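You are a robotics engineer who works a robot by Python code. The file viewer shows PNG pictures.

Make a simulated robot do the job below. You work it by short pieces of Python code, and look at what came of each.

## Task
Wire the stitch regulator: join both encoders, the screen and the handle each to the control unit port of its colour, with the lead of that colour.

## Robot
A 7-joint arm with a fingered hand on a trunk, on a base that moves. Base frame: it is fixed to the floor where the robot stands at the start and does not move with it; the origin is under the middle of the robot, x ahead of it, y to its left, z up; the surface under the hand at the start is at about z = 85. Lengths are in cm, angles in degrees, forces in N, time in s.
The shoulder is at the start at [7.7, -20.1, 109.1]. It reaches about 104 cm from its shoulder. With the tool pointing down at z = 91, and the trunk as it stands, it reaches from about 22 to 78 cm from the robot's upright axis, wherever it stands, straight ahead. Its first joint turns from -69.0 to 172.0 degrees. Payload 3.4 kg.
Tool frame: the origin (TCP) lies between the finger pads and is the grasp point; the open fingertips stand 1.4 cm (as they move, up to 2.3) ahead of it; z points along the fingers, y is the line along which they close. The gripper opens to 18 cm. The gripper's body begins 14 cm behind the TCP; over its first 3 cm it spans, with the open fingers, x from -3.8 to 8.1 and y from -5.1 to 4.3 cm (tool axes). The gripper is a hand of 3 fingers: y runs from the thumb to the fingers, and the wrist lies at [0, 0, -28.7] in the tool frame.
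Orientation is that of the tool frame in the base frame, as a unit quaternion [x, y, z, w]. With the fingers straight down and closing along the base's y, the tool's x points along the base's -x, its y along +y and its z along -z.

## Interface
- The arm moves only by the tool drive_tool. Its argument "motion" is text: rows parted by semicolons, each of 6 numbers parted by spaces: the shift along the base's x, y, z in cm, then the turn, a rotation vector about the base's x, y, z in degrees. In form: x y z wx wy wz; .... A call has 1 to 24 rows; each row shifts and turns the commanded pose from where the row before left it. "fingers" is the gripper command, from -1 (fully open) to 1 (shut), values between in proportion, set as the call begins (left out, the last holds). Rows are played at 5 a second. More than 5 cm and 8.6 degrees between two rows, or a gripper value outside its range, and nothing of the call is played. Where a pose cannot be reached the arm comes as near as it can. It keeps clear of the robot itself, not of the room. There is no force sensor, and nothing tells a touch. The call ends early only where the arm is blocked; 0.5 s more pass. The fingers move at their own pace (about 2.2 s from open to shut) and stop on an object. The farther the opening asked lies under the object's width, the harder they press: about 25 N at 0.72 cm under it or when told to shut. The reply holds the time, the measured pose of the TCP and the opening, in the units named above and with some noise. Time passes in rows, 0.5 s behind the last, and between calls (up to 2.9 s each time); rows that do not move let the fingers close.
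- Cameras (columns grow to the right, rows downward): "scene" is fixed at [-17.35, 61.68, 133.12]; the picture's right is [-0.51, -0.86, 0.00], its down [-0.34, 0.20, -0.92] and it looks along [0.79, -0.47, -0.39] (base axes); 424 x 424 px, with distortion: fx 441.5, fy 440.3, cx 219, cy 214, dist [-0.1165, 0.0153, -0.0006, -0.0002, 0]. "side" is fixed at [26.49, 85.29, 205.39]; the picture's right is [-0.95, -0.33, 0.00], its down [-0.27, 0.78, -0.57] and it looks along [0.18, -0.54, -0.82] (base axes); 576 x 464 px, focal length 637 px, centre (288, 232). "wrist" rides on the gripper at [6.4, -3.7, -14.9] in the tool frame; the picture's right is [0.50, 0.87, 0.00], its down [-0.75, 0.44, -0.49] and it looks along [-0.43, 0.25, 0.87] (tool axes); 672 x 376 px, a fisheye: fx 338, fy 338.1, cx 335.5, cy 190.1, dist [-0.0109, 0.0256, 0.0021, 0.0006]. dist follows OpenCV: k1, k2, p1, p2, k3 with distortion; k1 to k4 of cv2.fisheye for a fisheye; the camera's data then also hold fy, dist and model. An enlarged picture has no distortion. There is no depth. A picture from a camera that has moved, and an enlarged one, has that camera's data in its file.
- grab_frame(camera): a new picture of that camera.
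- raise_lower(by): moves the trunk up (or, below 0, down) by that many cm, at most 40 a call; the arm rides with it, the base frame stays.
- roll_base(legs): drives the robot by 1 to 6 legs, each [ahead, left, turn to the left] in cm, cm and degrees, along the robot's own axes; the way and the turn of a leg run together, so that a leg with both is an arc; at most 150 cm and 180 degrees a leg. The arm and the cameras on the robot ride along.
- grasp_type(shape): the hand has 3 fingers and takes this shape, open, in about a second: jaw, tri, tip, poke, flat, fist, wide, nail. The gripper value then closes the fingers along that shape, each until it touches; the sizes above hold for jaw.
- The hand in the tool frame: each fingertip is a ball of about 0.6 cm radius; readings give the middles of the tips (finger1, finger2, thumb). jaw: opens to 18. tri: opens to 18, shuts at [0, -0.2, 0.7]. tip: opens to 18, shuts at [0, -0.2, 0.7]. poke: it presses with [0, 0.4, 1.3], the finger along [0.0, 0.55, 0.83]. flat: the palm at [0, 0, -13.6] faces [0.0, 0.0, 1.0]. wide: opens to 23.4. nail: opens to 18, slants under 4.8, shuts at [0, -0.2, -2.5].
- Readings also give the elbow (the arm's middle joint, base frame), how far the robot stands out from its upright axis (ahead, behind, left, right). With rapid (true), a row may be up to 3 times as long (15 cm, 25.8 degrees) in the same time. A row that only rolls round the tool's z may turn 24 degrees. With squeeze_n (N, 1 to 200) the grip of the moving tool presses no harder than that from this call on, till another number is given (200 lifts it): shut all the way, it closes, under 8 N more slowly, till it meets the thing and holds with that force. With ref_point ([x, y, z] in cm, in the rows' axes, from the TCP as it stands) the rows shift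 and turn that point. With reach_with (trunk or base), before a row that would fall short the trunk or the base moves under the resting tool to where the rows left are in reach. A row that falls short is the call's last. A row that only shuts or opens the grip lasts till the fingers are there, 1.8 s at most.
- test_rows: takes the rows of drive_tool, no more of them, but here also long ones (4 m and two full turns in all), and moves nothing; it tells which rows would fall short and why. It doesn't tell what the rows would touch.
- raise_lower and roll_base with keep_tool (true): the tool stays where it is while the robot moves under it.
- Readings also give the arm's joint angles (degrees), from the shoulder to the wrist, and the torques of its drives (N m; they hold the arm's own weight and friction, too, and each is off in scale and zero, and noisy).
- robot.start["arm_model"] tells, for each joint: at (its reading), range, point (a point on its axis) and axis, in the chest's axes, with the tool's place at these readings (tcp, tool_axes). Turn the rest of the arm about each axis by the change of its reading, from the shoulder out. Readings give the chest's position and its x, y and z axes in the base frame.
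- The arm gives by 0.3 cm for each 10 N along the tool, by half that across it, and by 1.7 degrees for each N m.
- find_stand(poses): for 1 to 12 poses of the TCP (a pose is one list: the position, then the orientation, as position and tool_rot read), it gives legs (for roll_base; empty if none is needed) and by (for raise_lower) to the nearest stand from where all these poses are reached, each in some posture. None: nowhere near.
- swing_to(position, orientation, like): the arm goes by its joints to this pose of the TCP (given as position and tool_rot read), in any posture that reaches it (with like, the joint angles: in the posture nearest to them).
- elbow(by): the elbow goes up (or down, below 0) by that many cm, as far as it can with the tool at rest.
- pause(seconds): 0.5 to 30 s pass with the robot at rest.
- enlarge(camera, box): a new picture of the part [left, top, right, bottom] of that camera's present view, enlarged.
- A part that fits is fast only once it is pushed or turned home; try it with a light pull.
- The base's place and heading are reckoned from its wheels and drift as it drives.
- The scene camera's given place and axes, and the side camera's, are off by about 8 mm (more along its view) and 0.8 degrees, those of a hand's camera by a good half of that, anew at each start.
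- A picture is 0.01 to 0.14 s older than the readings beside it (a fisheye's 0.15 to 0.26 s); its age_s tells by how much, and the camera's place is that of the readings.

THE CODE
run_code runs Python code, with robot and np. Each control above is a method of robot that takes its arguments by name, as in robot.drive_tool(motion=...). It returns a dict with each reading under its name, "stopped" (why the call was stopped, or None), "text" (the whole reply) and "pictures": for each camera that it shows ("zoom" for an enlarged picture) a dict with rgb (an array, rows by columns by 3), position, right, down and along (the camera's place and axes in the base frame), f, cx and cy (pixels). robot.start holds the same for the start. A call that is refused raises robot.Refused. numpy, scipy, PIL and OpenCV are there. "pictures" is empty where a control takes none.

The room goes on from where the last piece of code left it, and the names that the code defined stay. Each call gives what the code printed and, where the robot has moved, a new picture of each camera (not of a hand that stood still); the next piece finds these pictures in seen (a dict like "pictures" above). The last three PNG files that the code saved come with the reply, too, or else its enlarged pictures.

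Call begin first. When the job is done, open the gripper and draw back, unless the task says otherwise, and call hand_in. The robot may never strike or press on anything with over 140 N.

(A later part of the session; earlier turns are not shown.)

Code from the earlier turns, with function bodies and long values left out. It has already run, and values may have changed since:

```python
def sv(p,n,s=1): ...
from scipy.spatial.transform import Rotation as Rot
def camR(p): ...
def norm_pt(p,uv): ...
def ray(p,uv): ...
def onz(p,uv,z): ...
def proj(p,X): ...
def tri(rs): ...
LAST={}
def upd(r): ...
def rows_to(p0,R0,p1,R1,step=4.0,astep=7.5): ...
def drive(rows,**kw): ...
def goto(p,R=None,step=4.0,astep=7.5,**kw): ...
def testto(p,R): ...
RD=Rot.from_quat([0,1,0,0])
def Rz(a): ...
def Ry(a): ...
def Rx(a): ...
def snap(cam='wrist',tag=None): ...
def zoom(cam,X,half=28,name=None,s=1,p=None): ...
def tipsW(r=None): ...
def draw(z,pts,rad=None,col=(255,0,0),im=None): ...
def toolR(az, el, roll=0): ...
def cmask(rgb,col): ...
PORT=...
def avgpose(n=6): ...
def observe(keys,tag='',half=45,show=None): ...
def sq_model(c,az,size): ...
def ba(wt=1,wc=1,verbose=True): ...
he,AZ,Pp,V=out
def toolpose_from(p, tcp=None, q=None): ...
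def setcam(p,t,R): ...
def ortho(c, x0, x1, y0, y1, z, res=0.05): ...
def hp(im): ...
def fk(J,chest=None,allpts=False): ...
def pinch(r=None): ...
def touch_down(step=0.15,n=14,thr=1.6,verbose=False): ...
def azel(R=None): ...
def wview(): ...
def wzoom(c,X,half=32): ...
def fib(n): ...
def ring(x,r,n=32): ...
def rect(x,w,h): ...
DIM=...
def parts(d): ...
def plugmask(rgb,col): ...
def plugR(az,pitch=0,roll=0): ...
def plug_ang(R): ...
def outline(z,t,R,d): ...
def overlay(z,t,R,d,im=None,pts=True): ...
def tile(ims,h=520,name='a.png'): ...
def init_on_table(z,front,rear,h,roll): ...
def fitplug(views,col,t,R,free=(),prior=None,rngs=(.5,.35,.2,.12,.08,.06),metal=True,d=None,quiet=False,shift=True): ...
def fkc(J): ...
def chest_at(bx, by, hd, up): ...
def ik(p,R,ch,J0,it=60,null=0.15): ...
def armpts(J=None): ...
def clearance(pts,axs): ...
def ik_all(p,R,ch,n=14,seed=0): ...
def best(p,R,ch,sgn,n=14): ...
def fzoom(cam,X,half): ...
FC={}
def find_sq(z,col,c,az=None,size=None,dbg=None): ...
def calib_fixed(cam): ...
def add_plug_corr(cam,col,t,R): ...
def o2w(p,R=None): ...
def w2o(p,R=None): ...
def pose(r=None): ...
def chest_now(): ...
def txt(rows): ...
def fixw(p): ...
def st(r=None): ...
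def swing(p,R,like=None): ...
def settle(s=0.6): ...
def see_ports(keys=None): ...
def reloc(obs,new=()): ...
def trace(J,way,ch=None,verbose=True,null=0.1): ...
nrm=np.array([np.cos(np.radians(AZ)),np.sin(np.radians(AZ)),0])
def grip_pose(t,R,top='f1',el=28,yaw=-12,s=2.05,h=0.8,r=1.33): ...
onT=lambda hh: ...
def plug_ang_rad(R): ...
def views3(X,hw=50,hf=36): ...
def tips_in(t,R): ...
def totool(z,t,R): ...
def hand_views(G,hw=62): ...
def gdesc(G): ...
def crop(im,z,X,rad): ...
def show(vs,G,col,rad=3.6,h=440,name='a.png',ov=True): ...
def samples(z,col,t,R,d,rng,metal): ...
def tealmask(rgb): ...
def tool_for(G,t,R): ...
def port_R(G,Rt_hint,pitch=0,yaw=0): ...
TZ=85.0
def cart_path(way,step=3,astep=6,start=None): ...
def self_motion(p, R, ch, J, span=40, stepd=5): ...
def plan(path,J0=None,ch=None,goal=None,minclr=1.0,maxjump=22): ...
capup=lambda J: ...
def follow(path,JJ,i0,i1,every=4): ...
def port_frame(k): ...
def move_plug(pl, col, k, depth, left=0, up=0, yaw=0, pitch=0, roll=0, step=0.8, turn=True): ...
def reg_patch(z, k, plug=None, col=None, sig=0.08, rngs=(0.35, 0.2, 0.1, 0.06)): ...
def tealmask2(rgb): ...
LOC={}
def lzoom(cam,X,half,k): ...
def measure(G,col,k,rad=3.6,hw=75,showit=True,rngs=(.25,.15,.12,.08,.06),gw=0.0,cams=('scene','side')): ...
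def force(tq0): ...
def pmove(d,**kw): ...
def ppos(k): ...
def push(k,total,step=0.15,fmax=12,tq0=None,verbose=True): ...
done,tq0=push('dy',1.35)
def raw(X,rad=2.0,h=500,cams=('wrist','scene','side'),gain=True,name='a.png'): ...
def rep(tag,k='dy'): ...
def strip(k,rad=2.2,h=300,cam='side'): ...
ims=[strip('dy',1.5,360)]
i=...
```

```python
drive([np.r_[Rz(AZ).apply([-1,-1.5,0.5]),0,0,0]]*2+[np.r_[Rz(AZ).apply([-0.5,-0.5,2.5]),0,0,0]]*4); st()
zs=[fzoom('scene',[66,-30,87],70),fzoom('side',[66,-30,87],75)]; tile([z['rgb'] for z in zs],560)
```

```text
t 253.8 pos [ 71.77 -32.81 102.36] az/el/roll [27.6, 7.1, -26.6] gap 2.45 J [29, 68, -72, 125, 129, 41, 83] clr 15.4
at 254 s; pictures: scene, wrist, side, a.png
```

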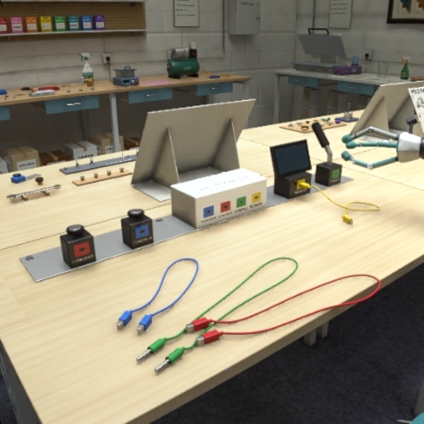

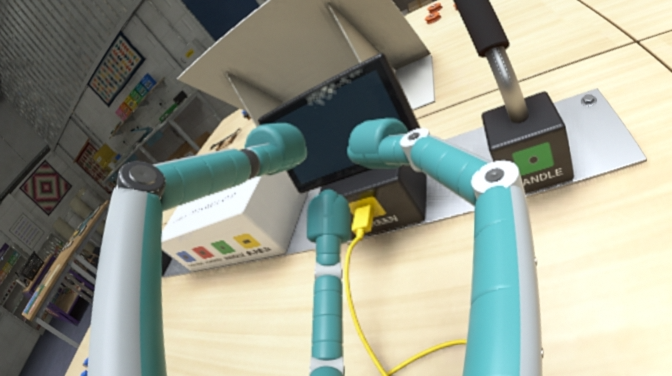

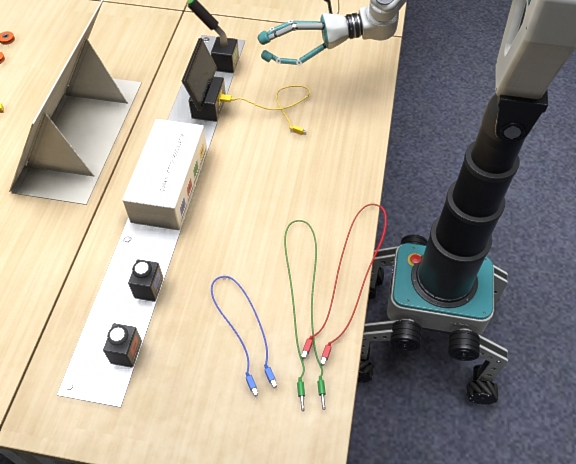

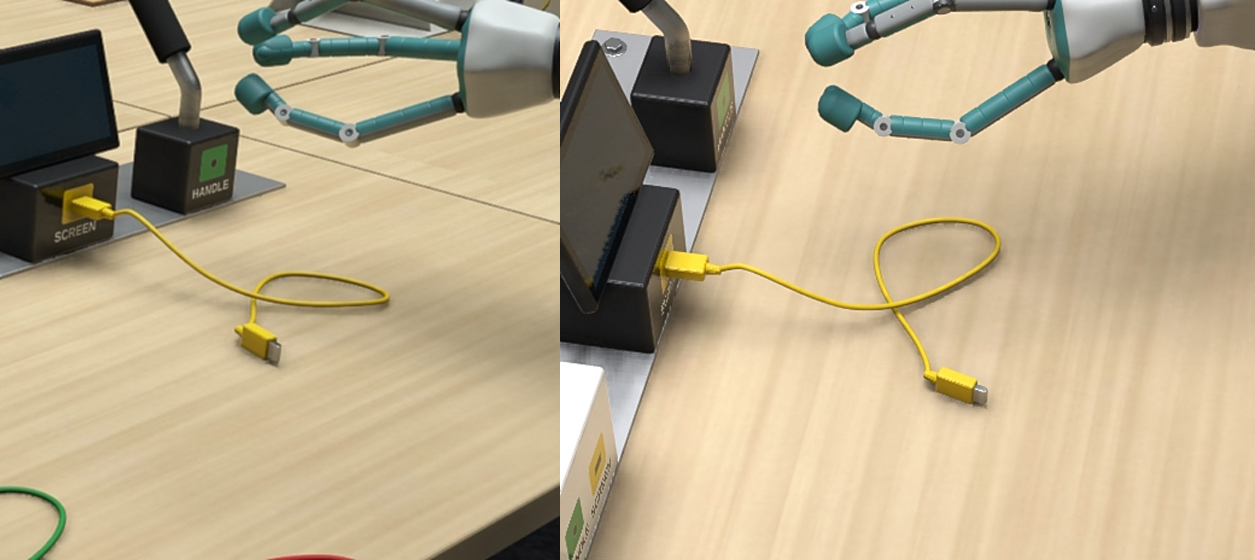

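```python
def jcheck(J0,J1,ch=None,n=20):
    cp,C=ch or chest_now(); out=[]
    for s in np.linspace(0,1,n):
        pp,RR,pts,axs=fkc(np.array(J0)*(1-s)+np.array(J1)*s); p=C@pp+cp; pts=pts@C.T+cp
        out.append(np.r_[p,Rz(AZ).inv().apply(p-PORT['cg'])[0],Rz(AZ).inv().apply(pts[5]-PORT['cg'])[0],pts[5][2],clearance(pts,axs@C.T)])
    out=np.array(out); print('tcp zmin %.1f, tcp nearest to faces %.1f, wrist %.1f (z %.0f), clr %.1f'%(out[:,2].min(),out[:,3].max(),out[:,4].max(),out[np.argmax(out[:,4]),5],out[:,6].min())); return out
def far_guess(col,front_side,rear_side,roll=90):
    d=DIM[col]; h=d['W']/2 if roll else d['H']/2
    a=onz(FC['side'],front_side,TZ+h); b=onz(FC['side'],rear_side,TZ+h); return a,plugR(np.degrees(np.arctan2(*(a-b)[[1,0]])),0,roll)
def find_fixed(col,t,R,rngs=(.9,.6,.4,.25,.15,.1),cams=('scene','side')):
    vs=[fzoom(c,t,38) for c in cams]
    for z in vs: z['ws']=0.15
    pl=fitplug(vs,col,t,R,rngs=rngs)[:2]; return pl,vs
zz=zs[1]; s_=zz['rgb'].shape[0]/560
a=onz(zz,np.array([975-560,392])*s_,TZ+.9); b=onz(zz,np.array([938-560,381])*s_,TZ+.9)
Y1,vs=find_fixed('y',a,plugR(np.degrees(np.arctan2(*(a-b)[[1,0]])),0,90)); show(vs,Y1,'y',h=300)
def downR(yaw): return Rz(yaw)*RD    # tool x points at azimuth yaw+180
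azp=plug_ang(Y1[1])[0]
for yaw in (azp,azp-180):
    for dy in (0,-95): print(round(yaw+dy),[s for s in ik_all(Y1[0]+[0,0,2],downR(yaw+dy),chest_now(),14) if s[2][5]>0][:2])
```

```text
plug [ 58.89 -22.62  85.8 ] az/pitch/roll [171.5   0.2  92.1] n [117, 160] med 0.0119 {} sh [0.06 0.06]
172 [(41, np.float64(26.9), [69, 35, -96, 93, -109, 74, -11]), (39, np.float64(26.9), [77, 33, -108, 93, -103, 66, -9])]
76 [(41, np.float64(26.9), [68, 35, -95, 93, -110, 74, 83]), (38, np.float64(26.9), [78, 33, -109, 93, -102, 65, 86])]
-8 [(16, np.float64(21.4), [41, 32, -57, 95, -129, 95, 156]), (8, np.float64(26.8), [55, 35, -77, 94, -119, 85, 164])]
-104 [(39, np.float64(26.9), [66, 35, -92, 94, -111, 76, -97])]
at 254 s; pictures: a.png
```

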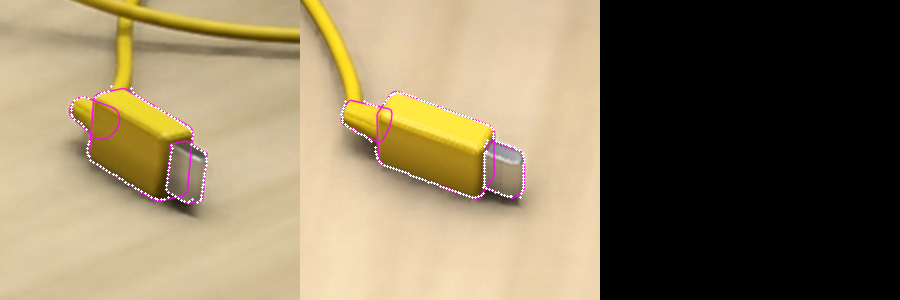

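```python
goto([66,-28,110]); st()
J1=[69,35,-96,93,-109,74,-11]; tp,tR=Y1[0]+[1,0,20],downR(azp)
J1=ik(tp,tR,chest_now(),[75,45,-100,110,-120,80,-5],30,0.02)[0]; print(np.round(J1)); o=jcheck(LAST['joint angles'],J1); print(o[::3])
```

```text
t 255.0 pos [ 65.92 -28.06 109.95] az/el/roll [27.6, 7.0, -26.5] gap 2.45 J [34, 70, -73, 142, 144, 52, 68] clr 23.7 
[ 86.  38. -92. 102. -94.  86. -10.]
tcp zmin 105.8, tcp nearest to faces -10.7, wrist -21.3 (z 135), clr 23.3
[[ 65.68 -27.81 110.29 -16.26 -43.16 113.75  23.74]
 [ 71.13 -26.66 128.54 -10.71 -34.15 115.19  23.87]
 [ 63.34 -23.12 143.84 -17.92 -27.08 120.15  29.97]
 [ 48.12 -18.56 147.35 -32.34 -23.31 126.51  31.98]
 [ 36.18 -15.43 136.98 -43.71 -22.52 131.77  35.32]
 [ 36.97 -15.9  119.42 -43.   -22.9  134.37  38.09]
 [ 52.49 -20.46 106.86 -28.28 -22.1  134.62  41.88]]
at 255 s; pictures: scene, wrist, side
```

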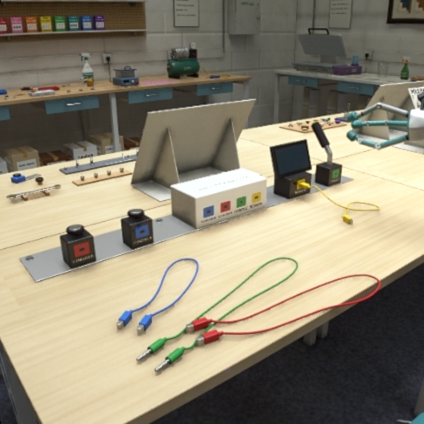

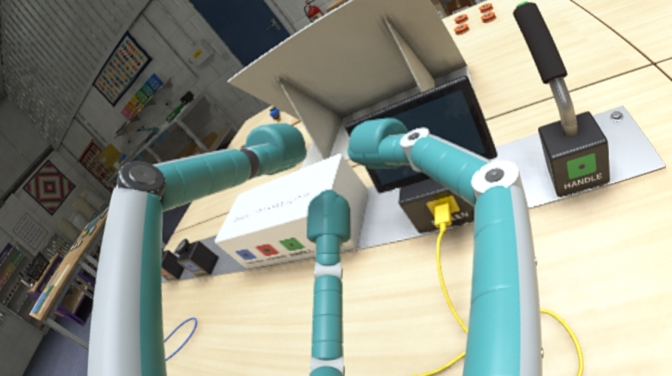

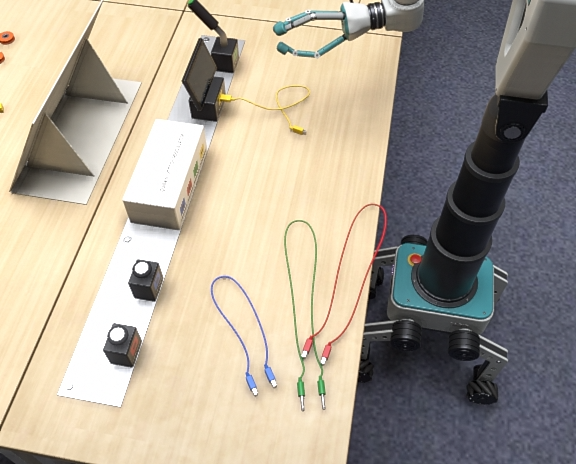

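```python
def go_plan(way,goal=None,every=4,minclr=1.0,**kw):
    path=cart_path(way); JJ=plan(path,goal=goal,minclr=minclr,**kw)
    if JJ is None: return False
    # swing in pieces of at most about 30 degrees of any joint
    i=0
    while i<len(path)-1:
        j=i+1
        while j<len(path)-1 and j-i<every and np.abs(JJ[j+1]-JJ[i]).max()<30: j+=1
        r=swing(*path[j],like=JJ[j]); dj=np.abs(np.array(r['joint angles'])-JJ[j]).max()
        if r['stopped'] or dj>15 or np.linalg.norm(pose()[0]-path[j][0])>0.8: print('OFF at',j,dj,r['stopped']); st(); return False
        i=j
    st(); return True
def gripA(pl,col,yaw,h=1.0,off=0.3):
    Rt=downR(yaw); c=pl[0]+pl[1].apply([-DIM[col]['L']/2,0,0]); c[2]=TZ+h
    return c-Rt.apply([0,-off,0.7]),Rt
gp,gR=gripA(Y1,'y',azp)
ok=go_plan([(np.array([63,-25,103.]),toolR(75,14,-25)),(np.array([60,-23,100.]),toolR(110,38,0)),(gp+[0,0,6],gR)],goal=lambda J:0 if J[5]>20 else 300,every=6)
if ok:
    drive([np.zeros(6)]*2,fingers=0.4); settle()
    vs=views3(Y1[0]+Y1[1].apply([-1,0,0]),55); Y1=fitplug(vs,'y',*Y1)[:2]; show(vs,Y1,'y',h=360)
```

```text
cost 383 margin 4 clr 16.8 end 16.8 endJ [33, 26, -52, 115, 44, -111, 168]
t 266.8 pos [ 60.21 -23.18  92.64] az/el/roll [96.6, 89.6, 15.3] gap 2.45 J [33, 27, -53, 116, 45, -110, 170] clr 17.3 
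plug [ 58.84 -22.51  85.85] az/pitch/roll [171.8   0.2  90.5] n [177, 124, 155] med 0.0072 {} sh [0.08 0.05 0.04]
at 269 s; pictures: scene, wrist, side, a.png
```

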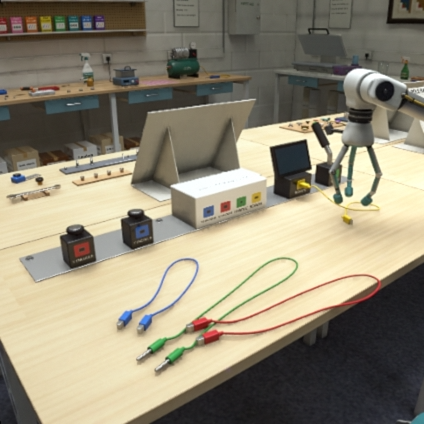

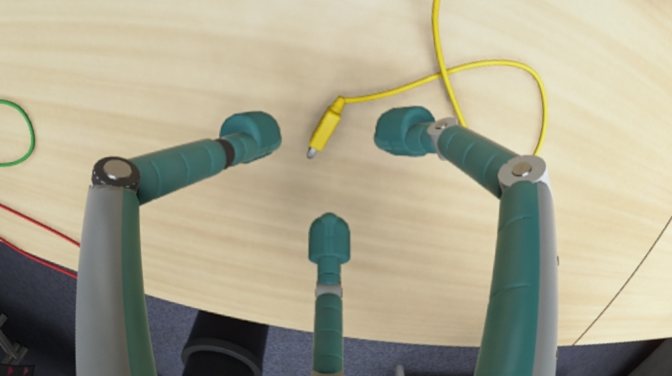

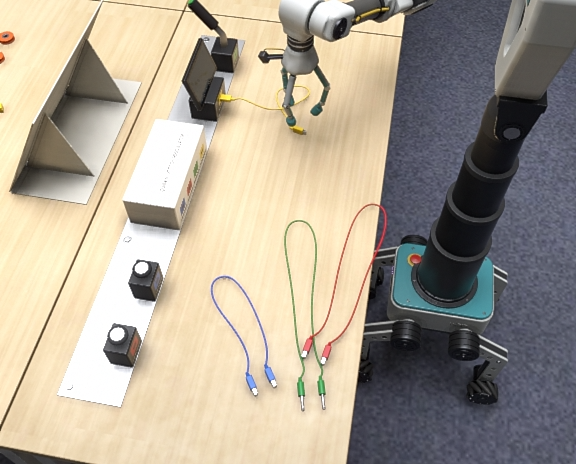

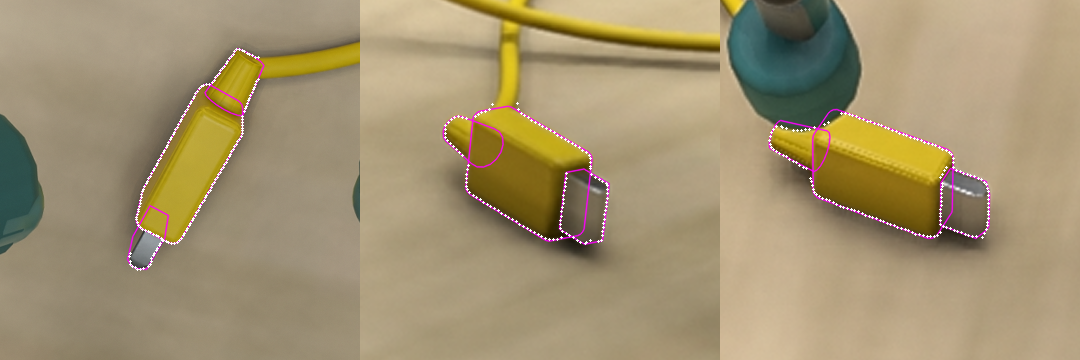

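```python
drive([[0,0,0,0,0,20]]*9); st()
azp=plug_ang(Y1[1])[0]
gp,gR=gripA(Y1,'y',azp-180)
drive([np.zeros(6)]*2,fingers=0.63); goto(gp+[0,0,2.5],gR); goto(gp,gR,step=0.8); settle(); st(); print(tips_in(*Y1))
drive([np.zeros(6)]*5,fingers=1.0,squeeze_n=12); print(LAST['fingertips'],LAST['finger_gap'])
t_,R_=pose(); G=(R_.inv().apply(Y1[0]-t_),R_.inv()*Y1[1])
drive([[0,0,0.7,0,0,0]]*3)
vs,T_=hand_views(G); G=fitplug(vs,'y',*G)[:2]; gdesc(G); print(plug_ang(T_[1]*G[1])); show(vs,G,'y',rad=3.5,h=360)
```

```text
t 271.5 pos [ 60.19 -23.15  92.6 ] az/el/roll [21.0, 90.0, 119.4] gap 5.29 J [58, 38, -83, 118, 62, -90, 4] clr 29.1 
t 275.2 pos [ 60.33 -22.38  86.58] az/el/roll [169.6, 89.8, -92.3] gap 3.28 J [54, 36, -86, 111, 56, -85, 2] clr 25.7 
[[ 0.53 -0.1   1.42]
 [-3.48  0.06  1.62]
 [-1.44  0.02 -1.89]]
[[0.65, 0.41, 0.49], [-0.17, 0.49, 0.61], [0.03, -1.29, 0.64]] 1.09
plug [ 1.6  -0.63  0.69] az/pitch/roll [ -7.4  -0.6 -90. ] n [84, 26, 22] med 0.0087 {} sh [0.   0.5  0.05]
in hand: origin [ 1.6  -0.63  0.69] axis [ 0.99 -0.13 -0.01] off-axis 90.6 tips in plug [[-1.07, 0.21, 0.91], [-1.89, 0.1, 0.89], [-1.51, 0.1, -0.81]]
[179.3   0.7  89.9]
at 279 s; pictures: scene, wrist, side, a.png
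```

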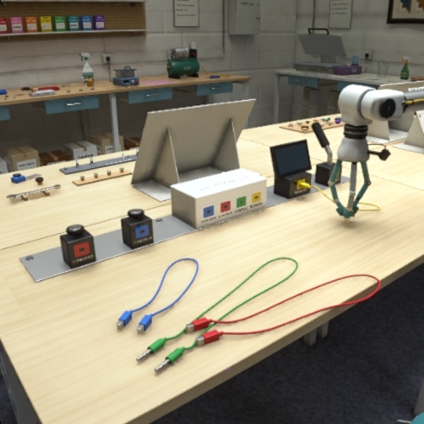

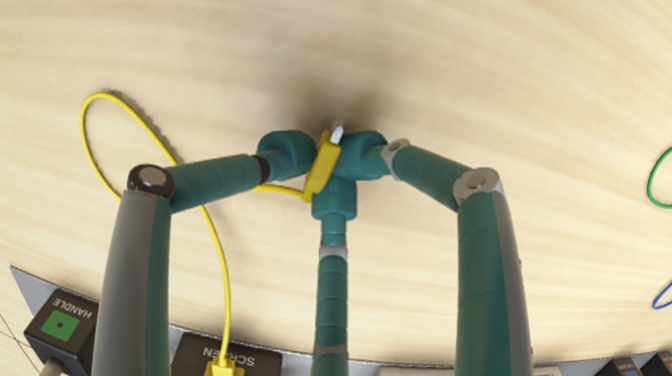

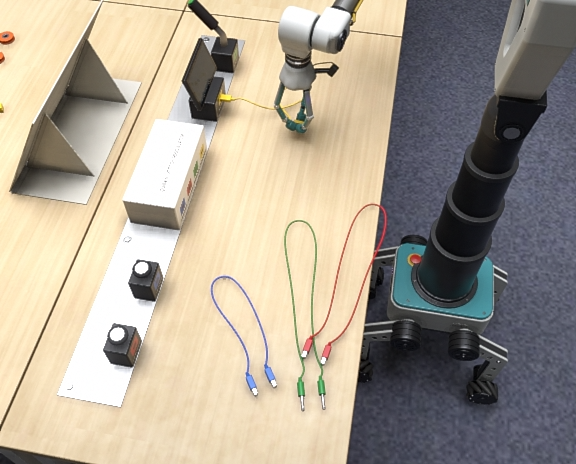

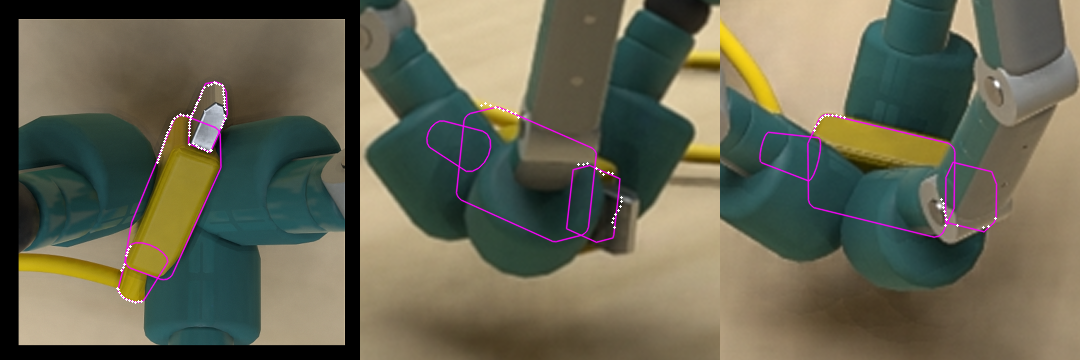

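```python
t_,R_=pose(); pl=(t_+R_.apply(G[0]),R_*G[1])
tgt=np.array([63.5,-13,TZ+0.92]); Rt=plugR(92,0,90)
p1,R1=tool_for(G,tgt+[0,0,2],Rt); print(testto(p1,R1)[:60])
goto(p1,R1,step=1.5,astep=6); st()
goto(*tool_for(G,tgt+[0,0,0.05],Rt),step=0.6); settle()
drive([np.zeros(6)]*3,fingers=0.6); drive([[0,0,1.5,0,0,0]]*4); settle(); st()
vs=views3(tgt+Rt.apply([-1,0,0]),60); Y1=fitplug(vs,'y',tgt,Rt,rngs=(.9,.6,.4,.25,.15,.1,.06))[:2]; show(vs,Y1,'y',h=360,rad=5)
```

```text
every row is in reach
fingertips at the last pose, as now be
t 282.5 pos [ 63.9  -14.75  88.59] az/el/roll [-99.8, 89.0, 85.8] gap 1.08 J [47, 20, -71, 98, 51, -97, 83] clr 21.5 
t 287.8 pos [ 64.07 -14.48  92.77] az/el/roll [-87.1, 89.5, 98.1] gap 3.78 J [50, 20, -69, 102, 54, -101, 84] clr 22.8 
plug [ 63.23 -12.85  85.86] az/pitch/roll [100.4   0.1  89.5] n [166, 124, 120] med 0.0074 {} sh [0.02 0.02 0.03]
at 288 s; pictures: scene, wrist, side, a.png
```

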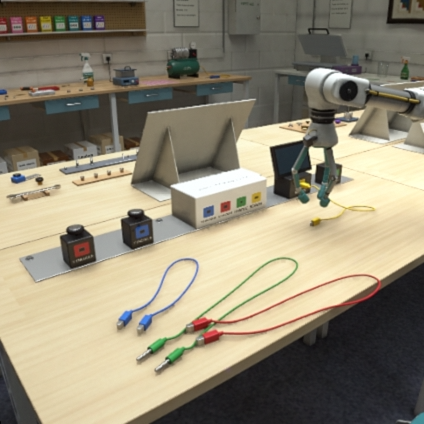

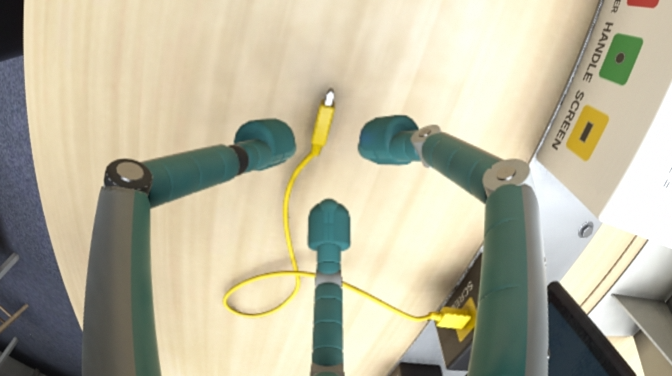

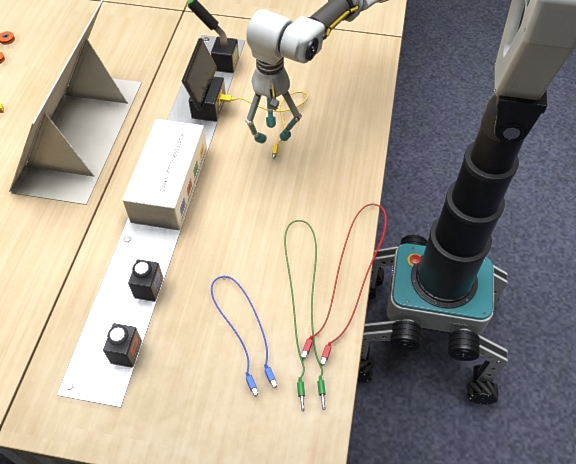

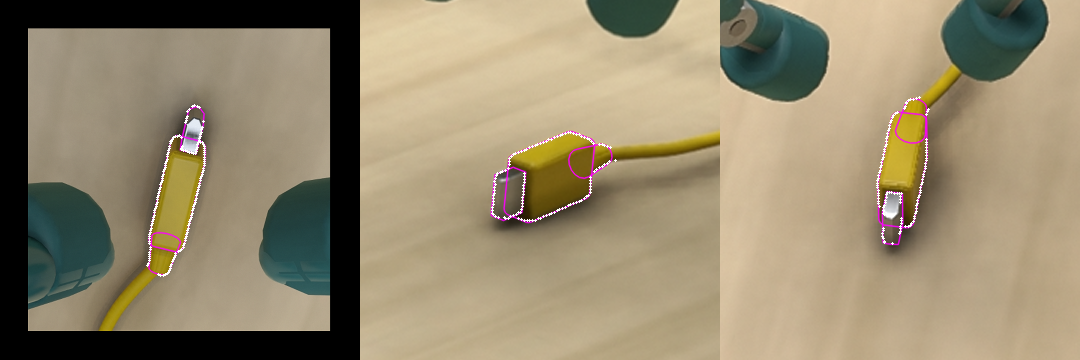

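```python
def go_plan(way,goal=None,every=4,minclr=1.0,**kw):
    path=cart_path(way); JJ=plan(path,goal=goal,minclr=minclr,**kw)
    if JJ is None or (goal and goal(JJ[-1])>50): print('goal posture not met; not moving'); return False
    i=0
    while i<len(path)-1:
        j=i+1
        while j<len(path)-1 and j-i<every and np.abs(JJ[j+1]-JJ[i]).max()<30: j+=1
        r=swing(*path[j],like=JJ[j]); dj=np.abs(np.array(r['joint angles'])-JJ[j]).max()
        if r['stopped'] or dj>15 or np.linalg.norm(pose()[0]-path[j][0])>0.8: print('OFF at',j,dj,r['stopped']); st(); return False
        i=j
    st(); return True
def jswing(J1,n=None):
    # follow the straight line in joint space, in pieces
    J0=np.array(LAST['joint angles']); J1=np.array(J1,float); n=n or int(np.ceil(abs(J1-J0).max()/30))
    for s in np.arange(1,n+1)/n:
        J=J0*(1-s)+J1*s; cp,C=chest_now(); pp,RR,_,_=fkc(J)
        r=swing(C@pp+cp,Rot.from_matrix(C@RR),like=J)
        if r['stopped']: print('OFF',r['stopped']); break
    st()
gp,gR=grip_pose(*Y1,el=27,yaw=-12,s=2.05)
ch=chest_now(); print([s for s in ik_all(gp,gR,ch,24) if s[2][5]>0][:4])
goto(pose()[0]+[-3,0,10]); st()
J1=ik(gp+[-2,-3,14],gR,ch,[55,50,-105,80,0,45,120],30,0.02)[0]; print(np.round(J1)); o=jcheck(LAST['joint angles'],J1); print(o[::3])
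```

```text
[(32, np.float64(5.4), [58, 45, -115, 84, 12, 28, 97]), (33, np.float64(5.3), [57, 45, -114, 84, 10, 28, 98]), (37, np.float64(5.0), [55, 46, -110, 83, 4, 28, 102]), (38, np.float64(4.9), [54, 46, -109, 83, 3, 28, 103])]
t 288.9 pos [ 60.94 -14.65 102.85] az/el/roll [-68.7, 89.5, 116.5] gap 3.78 J [65, 26, -76, 115, 70, -102, 98] clr 31.6 
[  65.   60. -108.  102.  -15.   26.  125.]
tcp zmin 100.7, tcp nearest to faces 0.1, wrist -17.2 (z 125), clr 17.7
[[ 60.72 -14.61 102.91 -19.3  -19.47 131.63  31.56]
 [ 68.78 -12.51 101.25 -11.03 -18.   128.69  31.88]
 [ 75.8  -11.82 102.04  -3.98 -17.3  125.84  32.33]
 [ 79.61 -11.84 104.07  -0.21 -17.38 123.04  28.36]
 [ 79.04 -12.19 105.58  -0.82 -18.23 120.25  24.64]
 [ 74.   -13.33 105.04  -5.98 -19.86 117.46  21.4 ]
 [ 65.18 -16.48 102.09 -15.15 -22.29 114.68  18.54]]
at 289 s; pictures: scene, wrist, side
```

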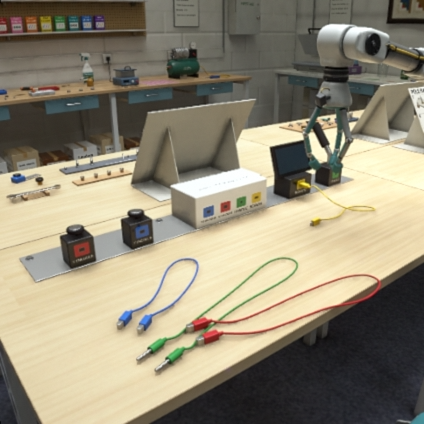

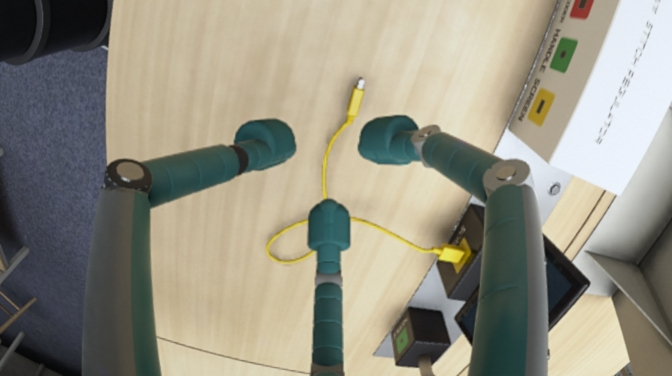

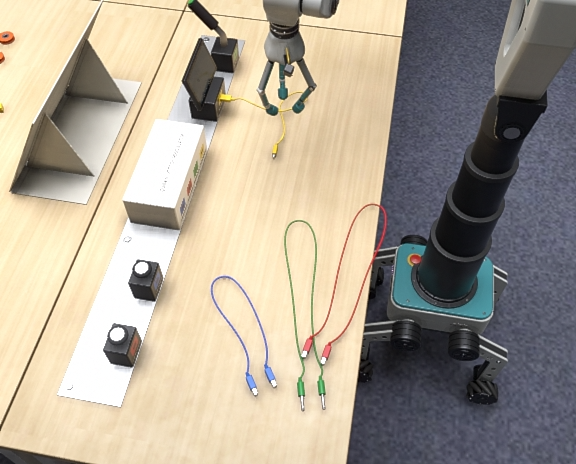

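```python
goto([56,-12,107])
J1=ik(np.array([57,-14,106.]),gR,ch,J1,30,0.02)[0]; o=jcheck(LAST['joint angles'],J1)
if o[:,3].max()<-2 and o[:,2].min()>103:
    jswing(J1)
    ok=go_plan([(gp+[0,0,4.5],gR)],goal=lambda J:0 if J[5]>20 else 300,every=3)
    drive([np.zeros(6)]*2,fingers=0.4); settle()
    vs=views3(Y1[0]+Y1[1].apply([-1,0,0]),55); Y1=fitplug(vs,'y',*Y1)[:2]; show(vs,Y1,'y',h=300,rad=4); print(vs[0]['position']-vs[0]['p0'])
```

```text
tcp zmin 105.9, tcp nearest to faces -5.0, wrist -21.1 (z 129), clr 22.7
t 295.5 pos [ 56.97 -13.92 105.86] az/el/roll [88.3, 26.8, -120.3] gap 3.78 J [74, 61, -115, 116, -19, 15, 133] clr 22.6 
cost 4 margin 33 clr 8.6 end 8.6 endJ [55, 49, -104, 87, -9, 27, 115]
t 297.7 pos [ 63.44 -15.2   91.25] az/el/roll [88.7, 27.0, -119.8] gap 3.78 J [55, 50, -104, 88, -9, 27, 115] clr 8.8 
plug [ 63.24 -12.87  85.86] az/pitch/roll [100.3   0.3  89.4] n [188, 124, 126] med 0.0066 {} sh [0.01 0.03 0.03]
[ 0.    0.01 -0.01]
at 299 s; pictures: scene, wrist, side, a.png
```

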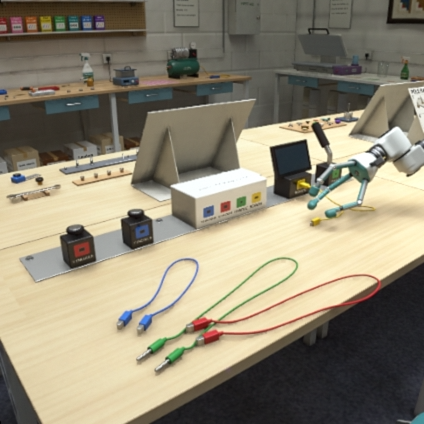

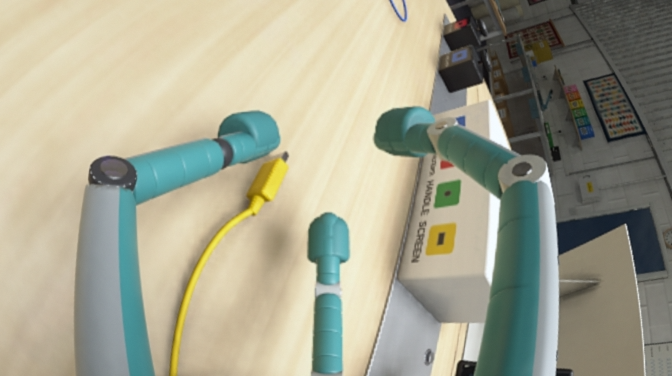

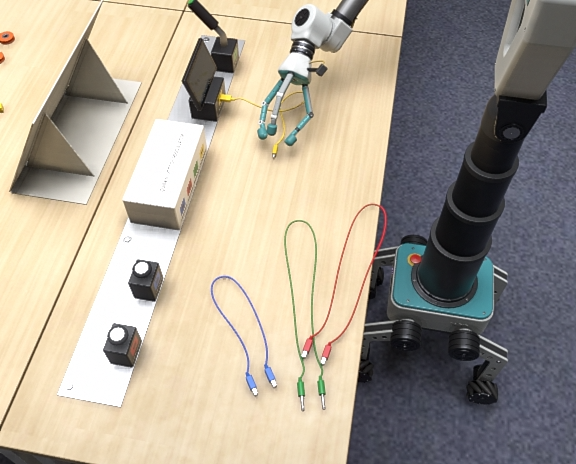

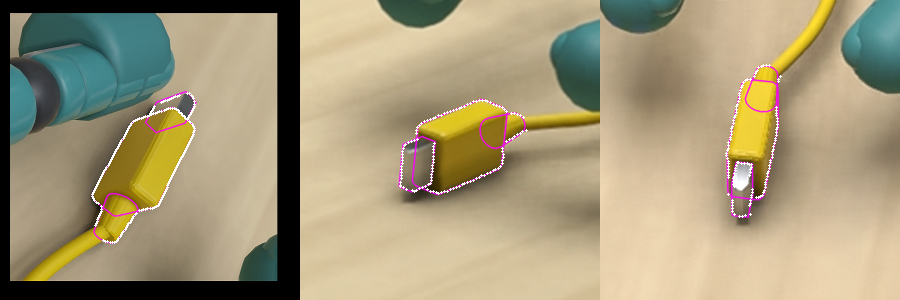

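```python
def pen_pick(pl,col,el=27,yaw=-13,s=2.05,top='f1',f0=0.69,f1=0.78,sq=20,r=1.33,side=0.1,low=0.05,lift=4):
    gp,gR=grip_pose(*pl,top=top,el=el,yaw=yaw,s=s,r=r); gp=gp+side*Rz(plug_ang(pl[1])[0]).apply([0,1,0])
    drive([np.zeros(6)]*3,fingers=f0)
    goto(gp+[0,0,2],gR,step=1.5,astep=3); goto(gp+[0,0,0.5],gR,step=0.8); settle(); st(); print(np.round(tips_in(*pl),2).tolist(),tipsW()[:,2]-TZ)
    d=(0.5-low)/3
    drive([np.zeros(6)]+[[0,0,-d,0,0,0]]*3,fingers=f1); print(tipsW()[:,2]-TZ,LAST['joint torques'])
    drive([np.zeros(6)]*4,fingers=1.0,squeeze_n=sq); print(LAST['fingertips'],LAST['finger_gap'])
    t_,R_=pose(); G=(R_.inv().apply(pl[0]-t_),R_.inv()*pl[1])
    drive([[0,0,0.8,0,0,0]]*int(lift/0.8)); st()
    vs,T_=hand_views(G); G=fitplug(vs,col,*G,rngs=(.6,.45,.3,.2,.12,.08,.06))[:2]; gdesc(G); print(plug_ang(T_[1]*G[1])); show(vs,G,col,rad=3.2,h=400)
    return G
G=pen_pick(Y1,'y')
Rp=port_R(G,toolR(33,11,-30)); print(azel(tool_for(G,PORT['cy'],Rp)[1]))
```

```text
t 303.0 pos [ 63.69 -15.3   87.19] az/el/roll [86.9, 26.8, -120.4] gap 2.82 J [49, 47, -101, 84, -6, 27, 110] clr 5.0 
[[-0.85, 2.87, 0.31], [-2.71, 0.03, 1.78], [-1.85, 0.06, -1.71]] [3.72 0.88 0.89]
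[2.9  0.72 0.77] [18.62, 6.33, 7.43, 4.66, -0.42, 0.58, -0.29]
[[0.61, 0.31, 0.63], [-0.8, 0.63, 0.74], [-0.03, -0.87, 0.55]] 0.87
t 307.5 pos [ 63.59 -15.18  90.65] az/el/roll [87.0, 27.0, -120.3] gap 0.87 J [53, 50, -103, 89, -8, 25, 114] clr 8.3 
plug [ 0.15 -0.24  2.56] az/pitch/roll [  4.9  66.4 -69. ] n [57, 68, 72] med 0.0108 {} sh [0.   0.11 0.11]
in hand: origin [ 0.15 -0.24  2.56] axis [0.4  0.03 0.92] off-axis 23.6 tips in plug [[-1.56, 1.26, 0.09], [-2.08, 0.31, 0.8], [-1.93, 0.33, -0.78]]
[96.9 -5.3 88.3]
(np.float64(30.4), np.float64(8.2), np.float64(-24.2))
at 308 s; pictures: scene, wrist, side, a.png
```

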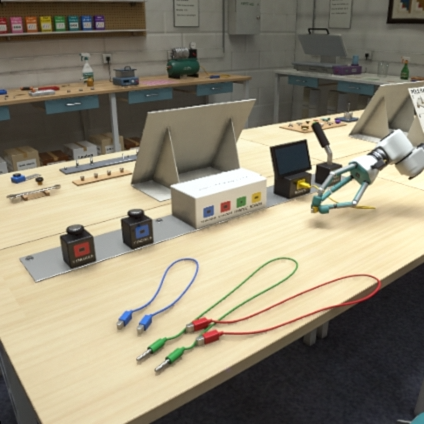

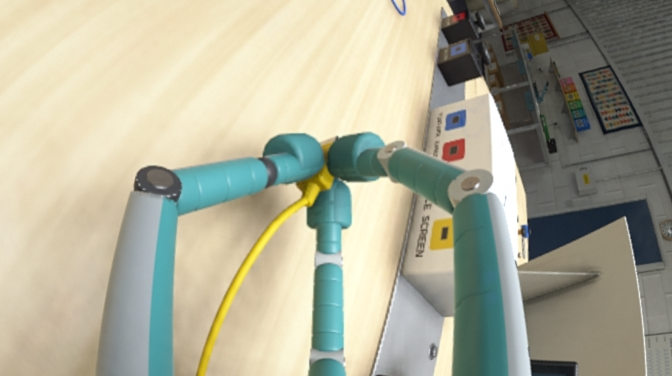

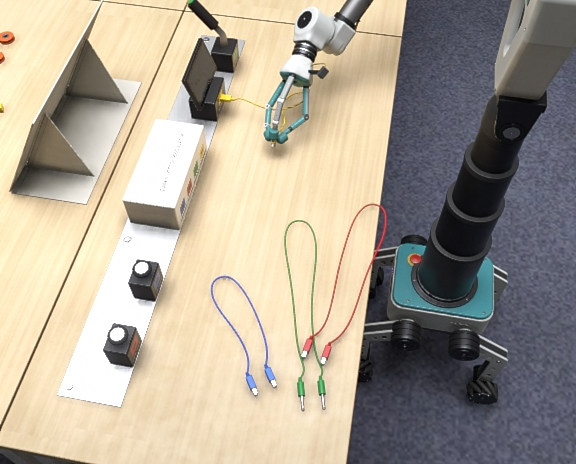

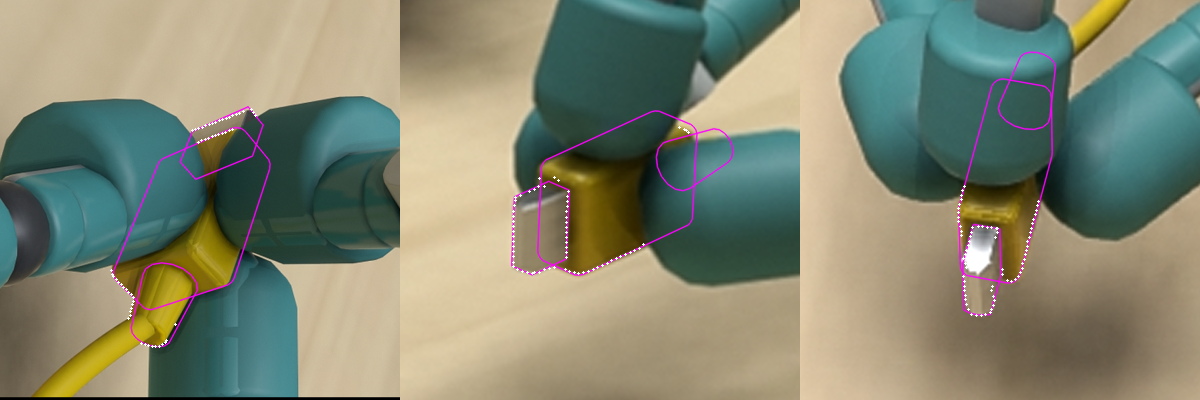

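```python
def loc_cal(k):
    for cm in('scene','side'):
        z=fzoom(cm,PORT[k],38); r=reg_patch(z,k,rngs=(.35,.25,.15,.12),sig=0.2); print(cm,r)
        if r and sum(n>8 for n in r[1])>=3: LOC[(cm,k)]=r[0]
for k in ['cy','cg','cr','cb','dg']: print(k); loc_cal(k)
Rp=port_R(G,toolR(33,11,-30),pitch=-1)
pa,Ra=tool_for(G,PORT['cy']-4*nrm,Rp)
ok=go_plan([(np.array([65,-13,93.]),toolR(70,16,-85)),(np.array([69,-9,92.5]),toolR(42,10,-42)),(pa+[-1.5,0,1.5],Ra),(pa,Ra)],goal=capup,every=3)
if ok: G,pl,tip,ang=measure(G,'y','cy',rad=4.5,rngs=(.45,.3,.2,.12,.08,.06))
```

```text
cy
scene (array([-0.51,  0.35,  0.25]), [24, 24, 24, 24], 0.008)
side (array([-0.08,  0.15,  0.14]), [24, 24, 24, 24], 0.01)
cg
scene (array([-0.91,  0.61,  0.45]), [24, 24, 24, 24], 0.015)
side (array([-0.14,  0.23,  0.28]), [24, 23, 24, 24], 0.015)
cr
scene (array([-0.88,  0.53,  0.43]), [24, 24, 24, 24], 0.013)
side (array([-0.13,  0.2 ,  0.26]), [24, 24, 24, 24], 0.012)
cb
scene (array([-0.95,  0.52,  0.45]), [24, 24, 24, 24], 0.012)
side (array([-0.17,  0.24,  0.35]), [24, 24, 24, 24], 0.015)
dg
scene (array([ 0.18,  0.03, -0.06]), [8, 0, 12, 0], 0.018)
side (array([ 0.1 ,  0.07, -0.02]), [2, 0, 7, 14], 0.005)
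cost 259 margin 11 clr 3.1 end 3.1 endJ [-8, -11, -19, 92, 17, -8, 126]
goal posture not met; not moving
at 308 s; pictures: 637_zoom.png, 638_zoom.png, 639_zoom.png
```

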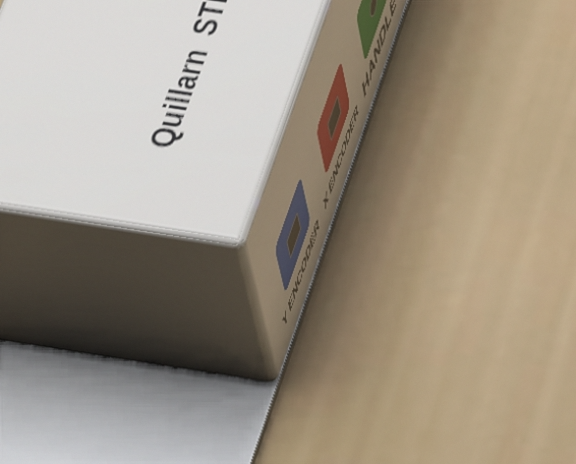

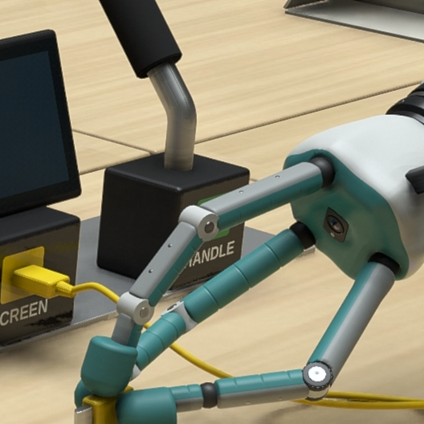

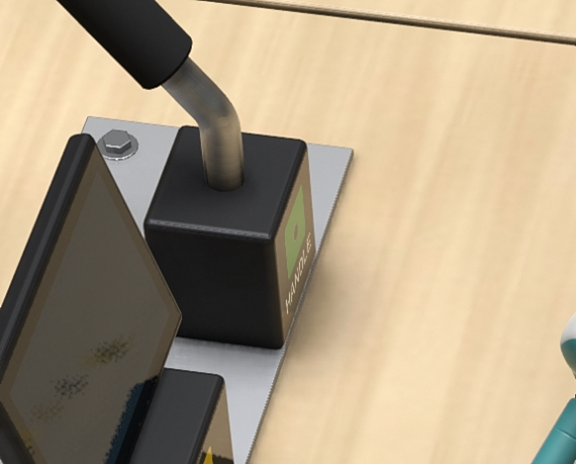

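```python
for (cm,k),v in list(LOC.items()):
    d=PORT[k]-FC[cm]['position']; d/=np.linalg.norm(d); LOC[(cm,k)]=v-d*(v@d); print(cm,k,LOC[(cm,k)])
for mid in [((64,-14,94),(80,6,-100),(67,-10,93),(55,4,-60)),((64,-14,93),(82,8,-105),(66,-11,92),(55,8,-60))]:
    way=[(np.array(mid[0],float),toolR(*mid[1])),(np.array(mid[2],float),toolR(*mid[3])),(pa+[-1.5,0,1.5],Ra),(pa,Ra)]
    JJ=plan(cart_path(way),goal=capup)
    if JJ: print(np.round(JJ[::3]).astype(int))
```

```text
scene cy [ 0.   -0.    0.01]
side cy [-0.01  0.02 -0.02]
scene cg [0.01 0.01 0.02]
side cg [-0.    0.02 -0.02]
scene cr [0.01 0.01 0.01]
side cr [-0.01  0.02 -0.02]
scene cb [ 0.    0.01 -0.  ]
side cb [-0.01  0.01 -0.01]
cost 26 margin 33 clr 3.4 end 4.2 endJ [25, 27, -68, 97, 129, 39, 66]
[[  53   50 -103   89   -8   25  114]
 [  55   49 -110   91   24   30   95]
 [  48   48 -104   91   34   36   94]
 [  39   47  -95   95   45   31   93]
 [  33   45  -86  100   65   26   85]
 [  29   43  -78  104   94   23   69]
 [  26   38  -74  104  110   28   64]
 [  25   33  -71  103  124   36   63]
 [  25   27  -68   97  129   39   66]]
cost 21 margin 33 clr 4.0 end 4.1 endJ [29, 28, -75, 97, 129, 43, 71]
[[  53   50 -103   89   -8   25  114]
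 [  54   48 -110   90   24   32   94]
 [  47   47 -103   90   34   35   93]
 [  38   47  -93   95   46   28   92]
 [  40   47  -94  103   78   26   76]
 [  37   45  -88  107  106   26   62]
 [  33   40  -83  105  116   33   63]
 [  30   34  -78  103  126   40   66]
 [  29   28  -75   97  129   43   71]]
at 308 s; pictures: none, as the robot has not moved
```

```python
ok=go_plan(way,goal=capup,every=3)
if ok: G,pl,tip,ang=measure(G,'y','cy',rad=4.5,rngs=(.45,.3,.2,.12,.08,.06))
```

```text
cost 21 margin 33 clr 4.0 end 4.1 endJ [29, 28, -75, 97, 129, 43, 71]
t 318.3 pos [72.67 -7.43 89.69] az/el/roll [30.2, 9.3, -23.9] gap 0.94 J [27, 28, -72, 98, 129, 42, 68] clr 4.4 
tip (in,left,up) [-3.17  0.21 -0.17] by old G [-3.06  0.06 -0.06] y/p/r [ 2.3 -4.6  3.9] | G [ 0.   -0.24  2.52] [0.34 0.07 0.94] n [40, 62, 94] reg (array([-0.02,  0.12, -0.01]), [24, 24, 24, 24], 0.003) [0.0, 0.01, 0.02]
at 319 s; pictures: scene, wrist, side, a.png
```

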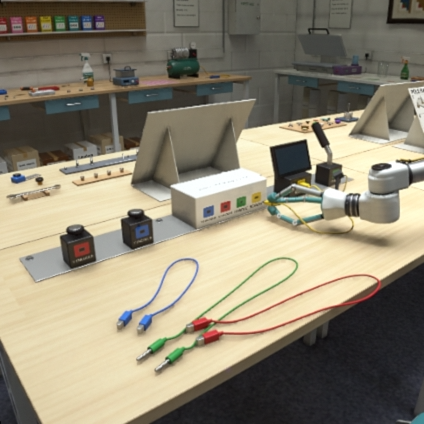

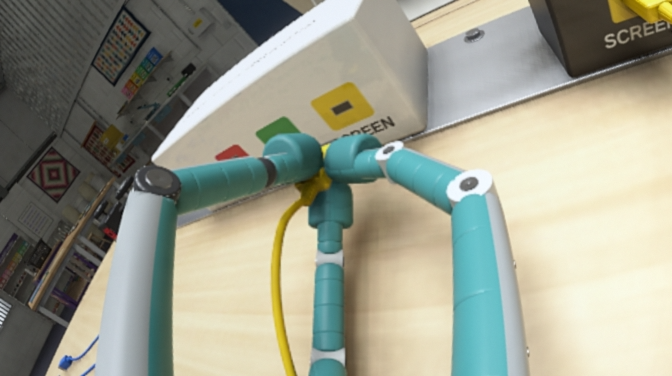

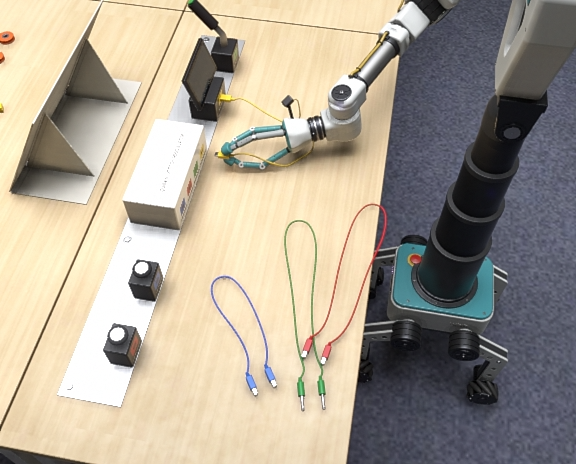

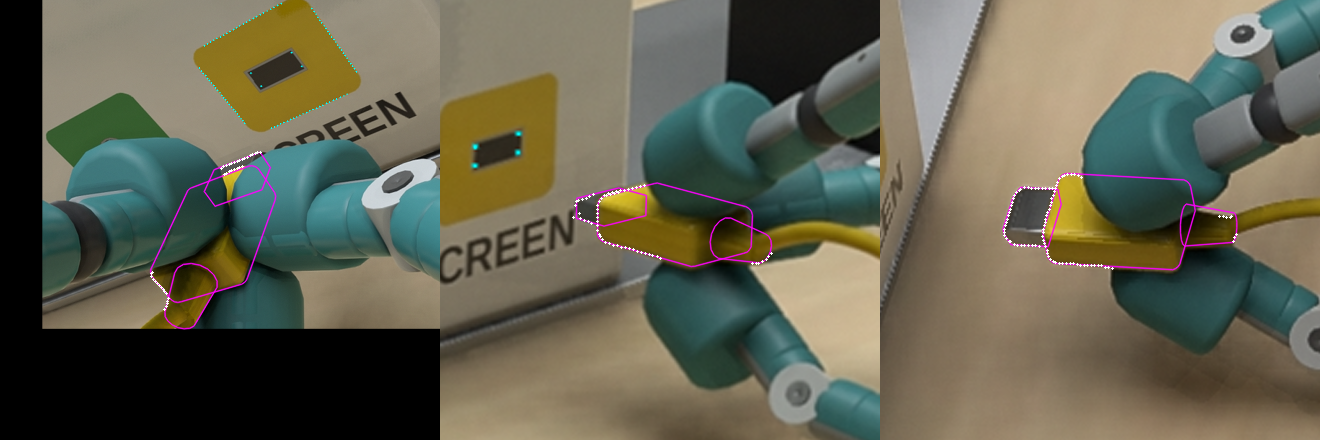

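```python
move_plug(pl,'y','cy',-1.6,pitch=-1.5,yaw=-1); st()
G,pl,tip,ang=measure(G,'y','cy',rad=3.6,gw=0.3)
```

```text
t 319.9 pos [74.26 -7.3  89.75] az/el/roll [26.8, 7.6, -28.6] gap 0.94 J [27, 25, -71, 94, 126, 45, 66] clr 3.7 
tip (in,left,up) [-1.66 -0.05  0.02] by old G [-1.67 -0.05  0.04] y/p/r [-1.3 -1.4 -0.5] | G [-0.   -0.22  2.53] [0.35 0.07 0.94] n [34, 53, 93] reg (array([-0.06, -0.02, -0.03]), [24, 24, 0, 11], 0.002) [0.0, 0.02, 0.02]
at 321 s; pictures: scene, wrist, side, a.png
```

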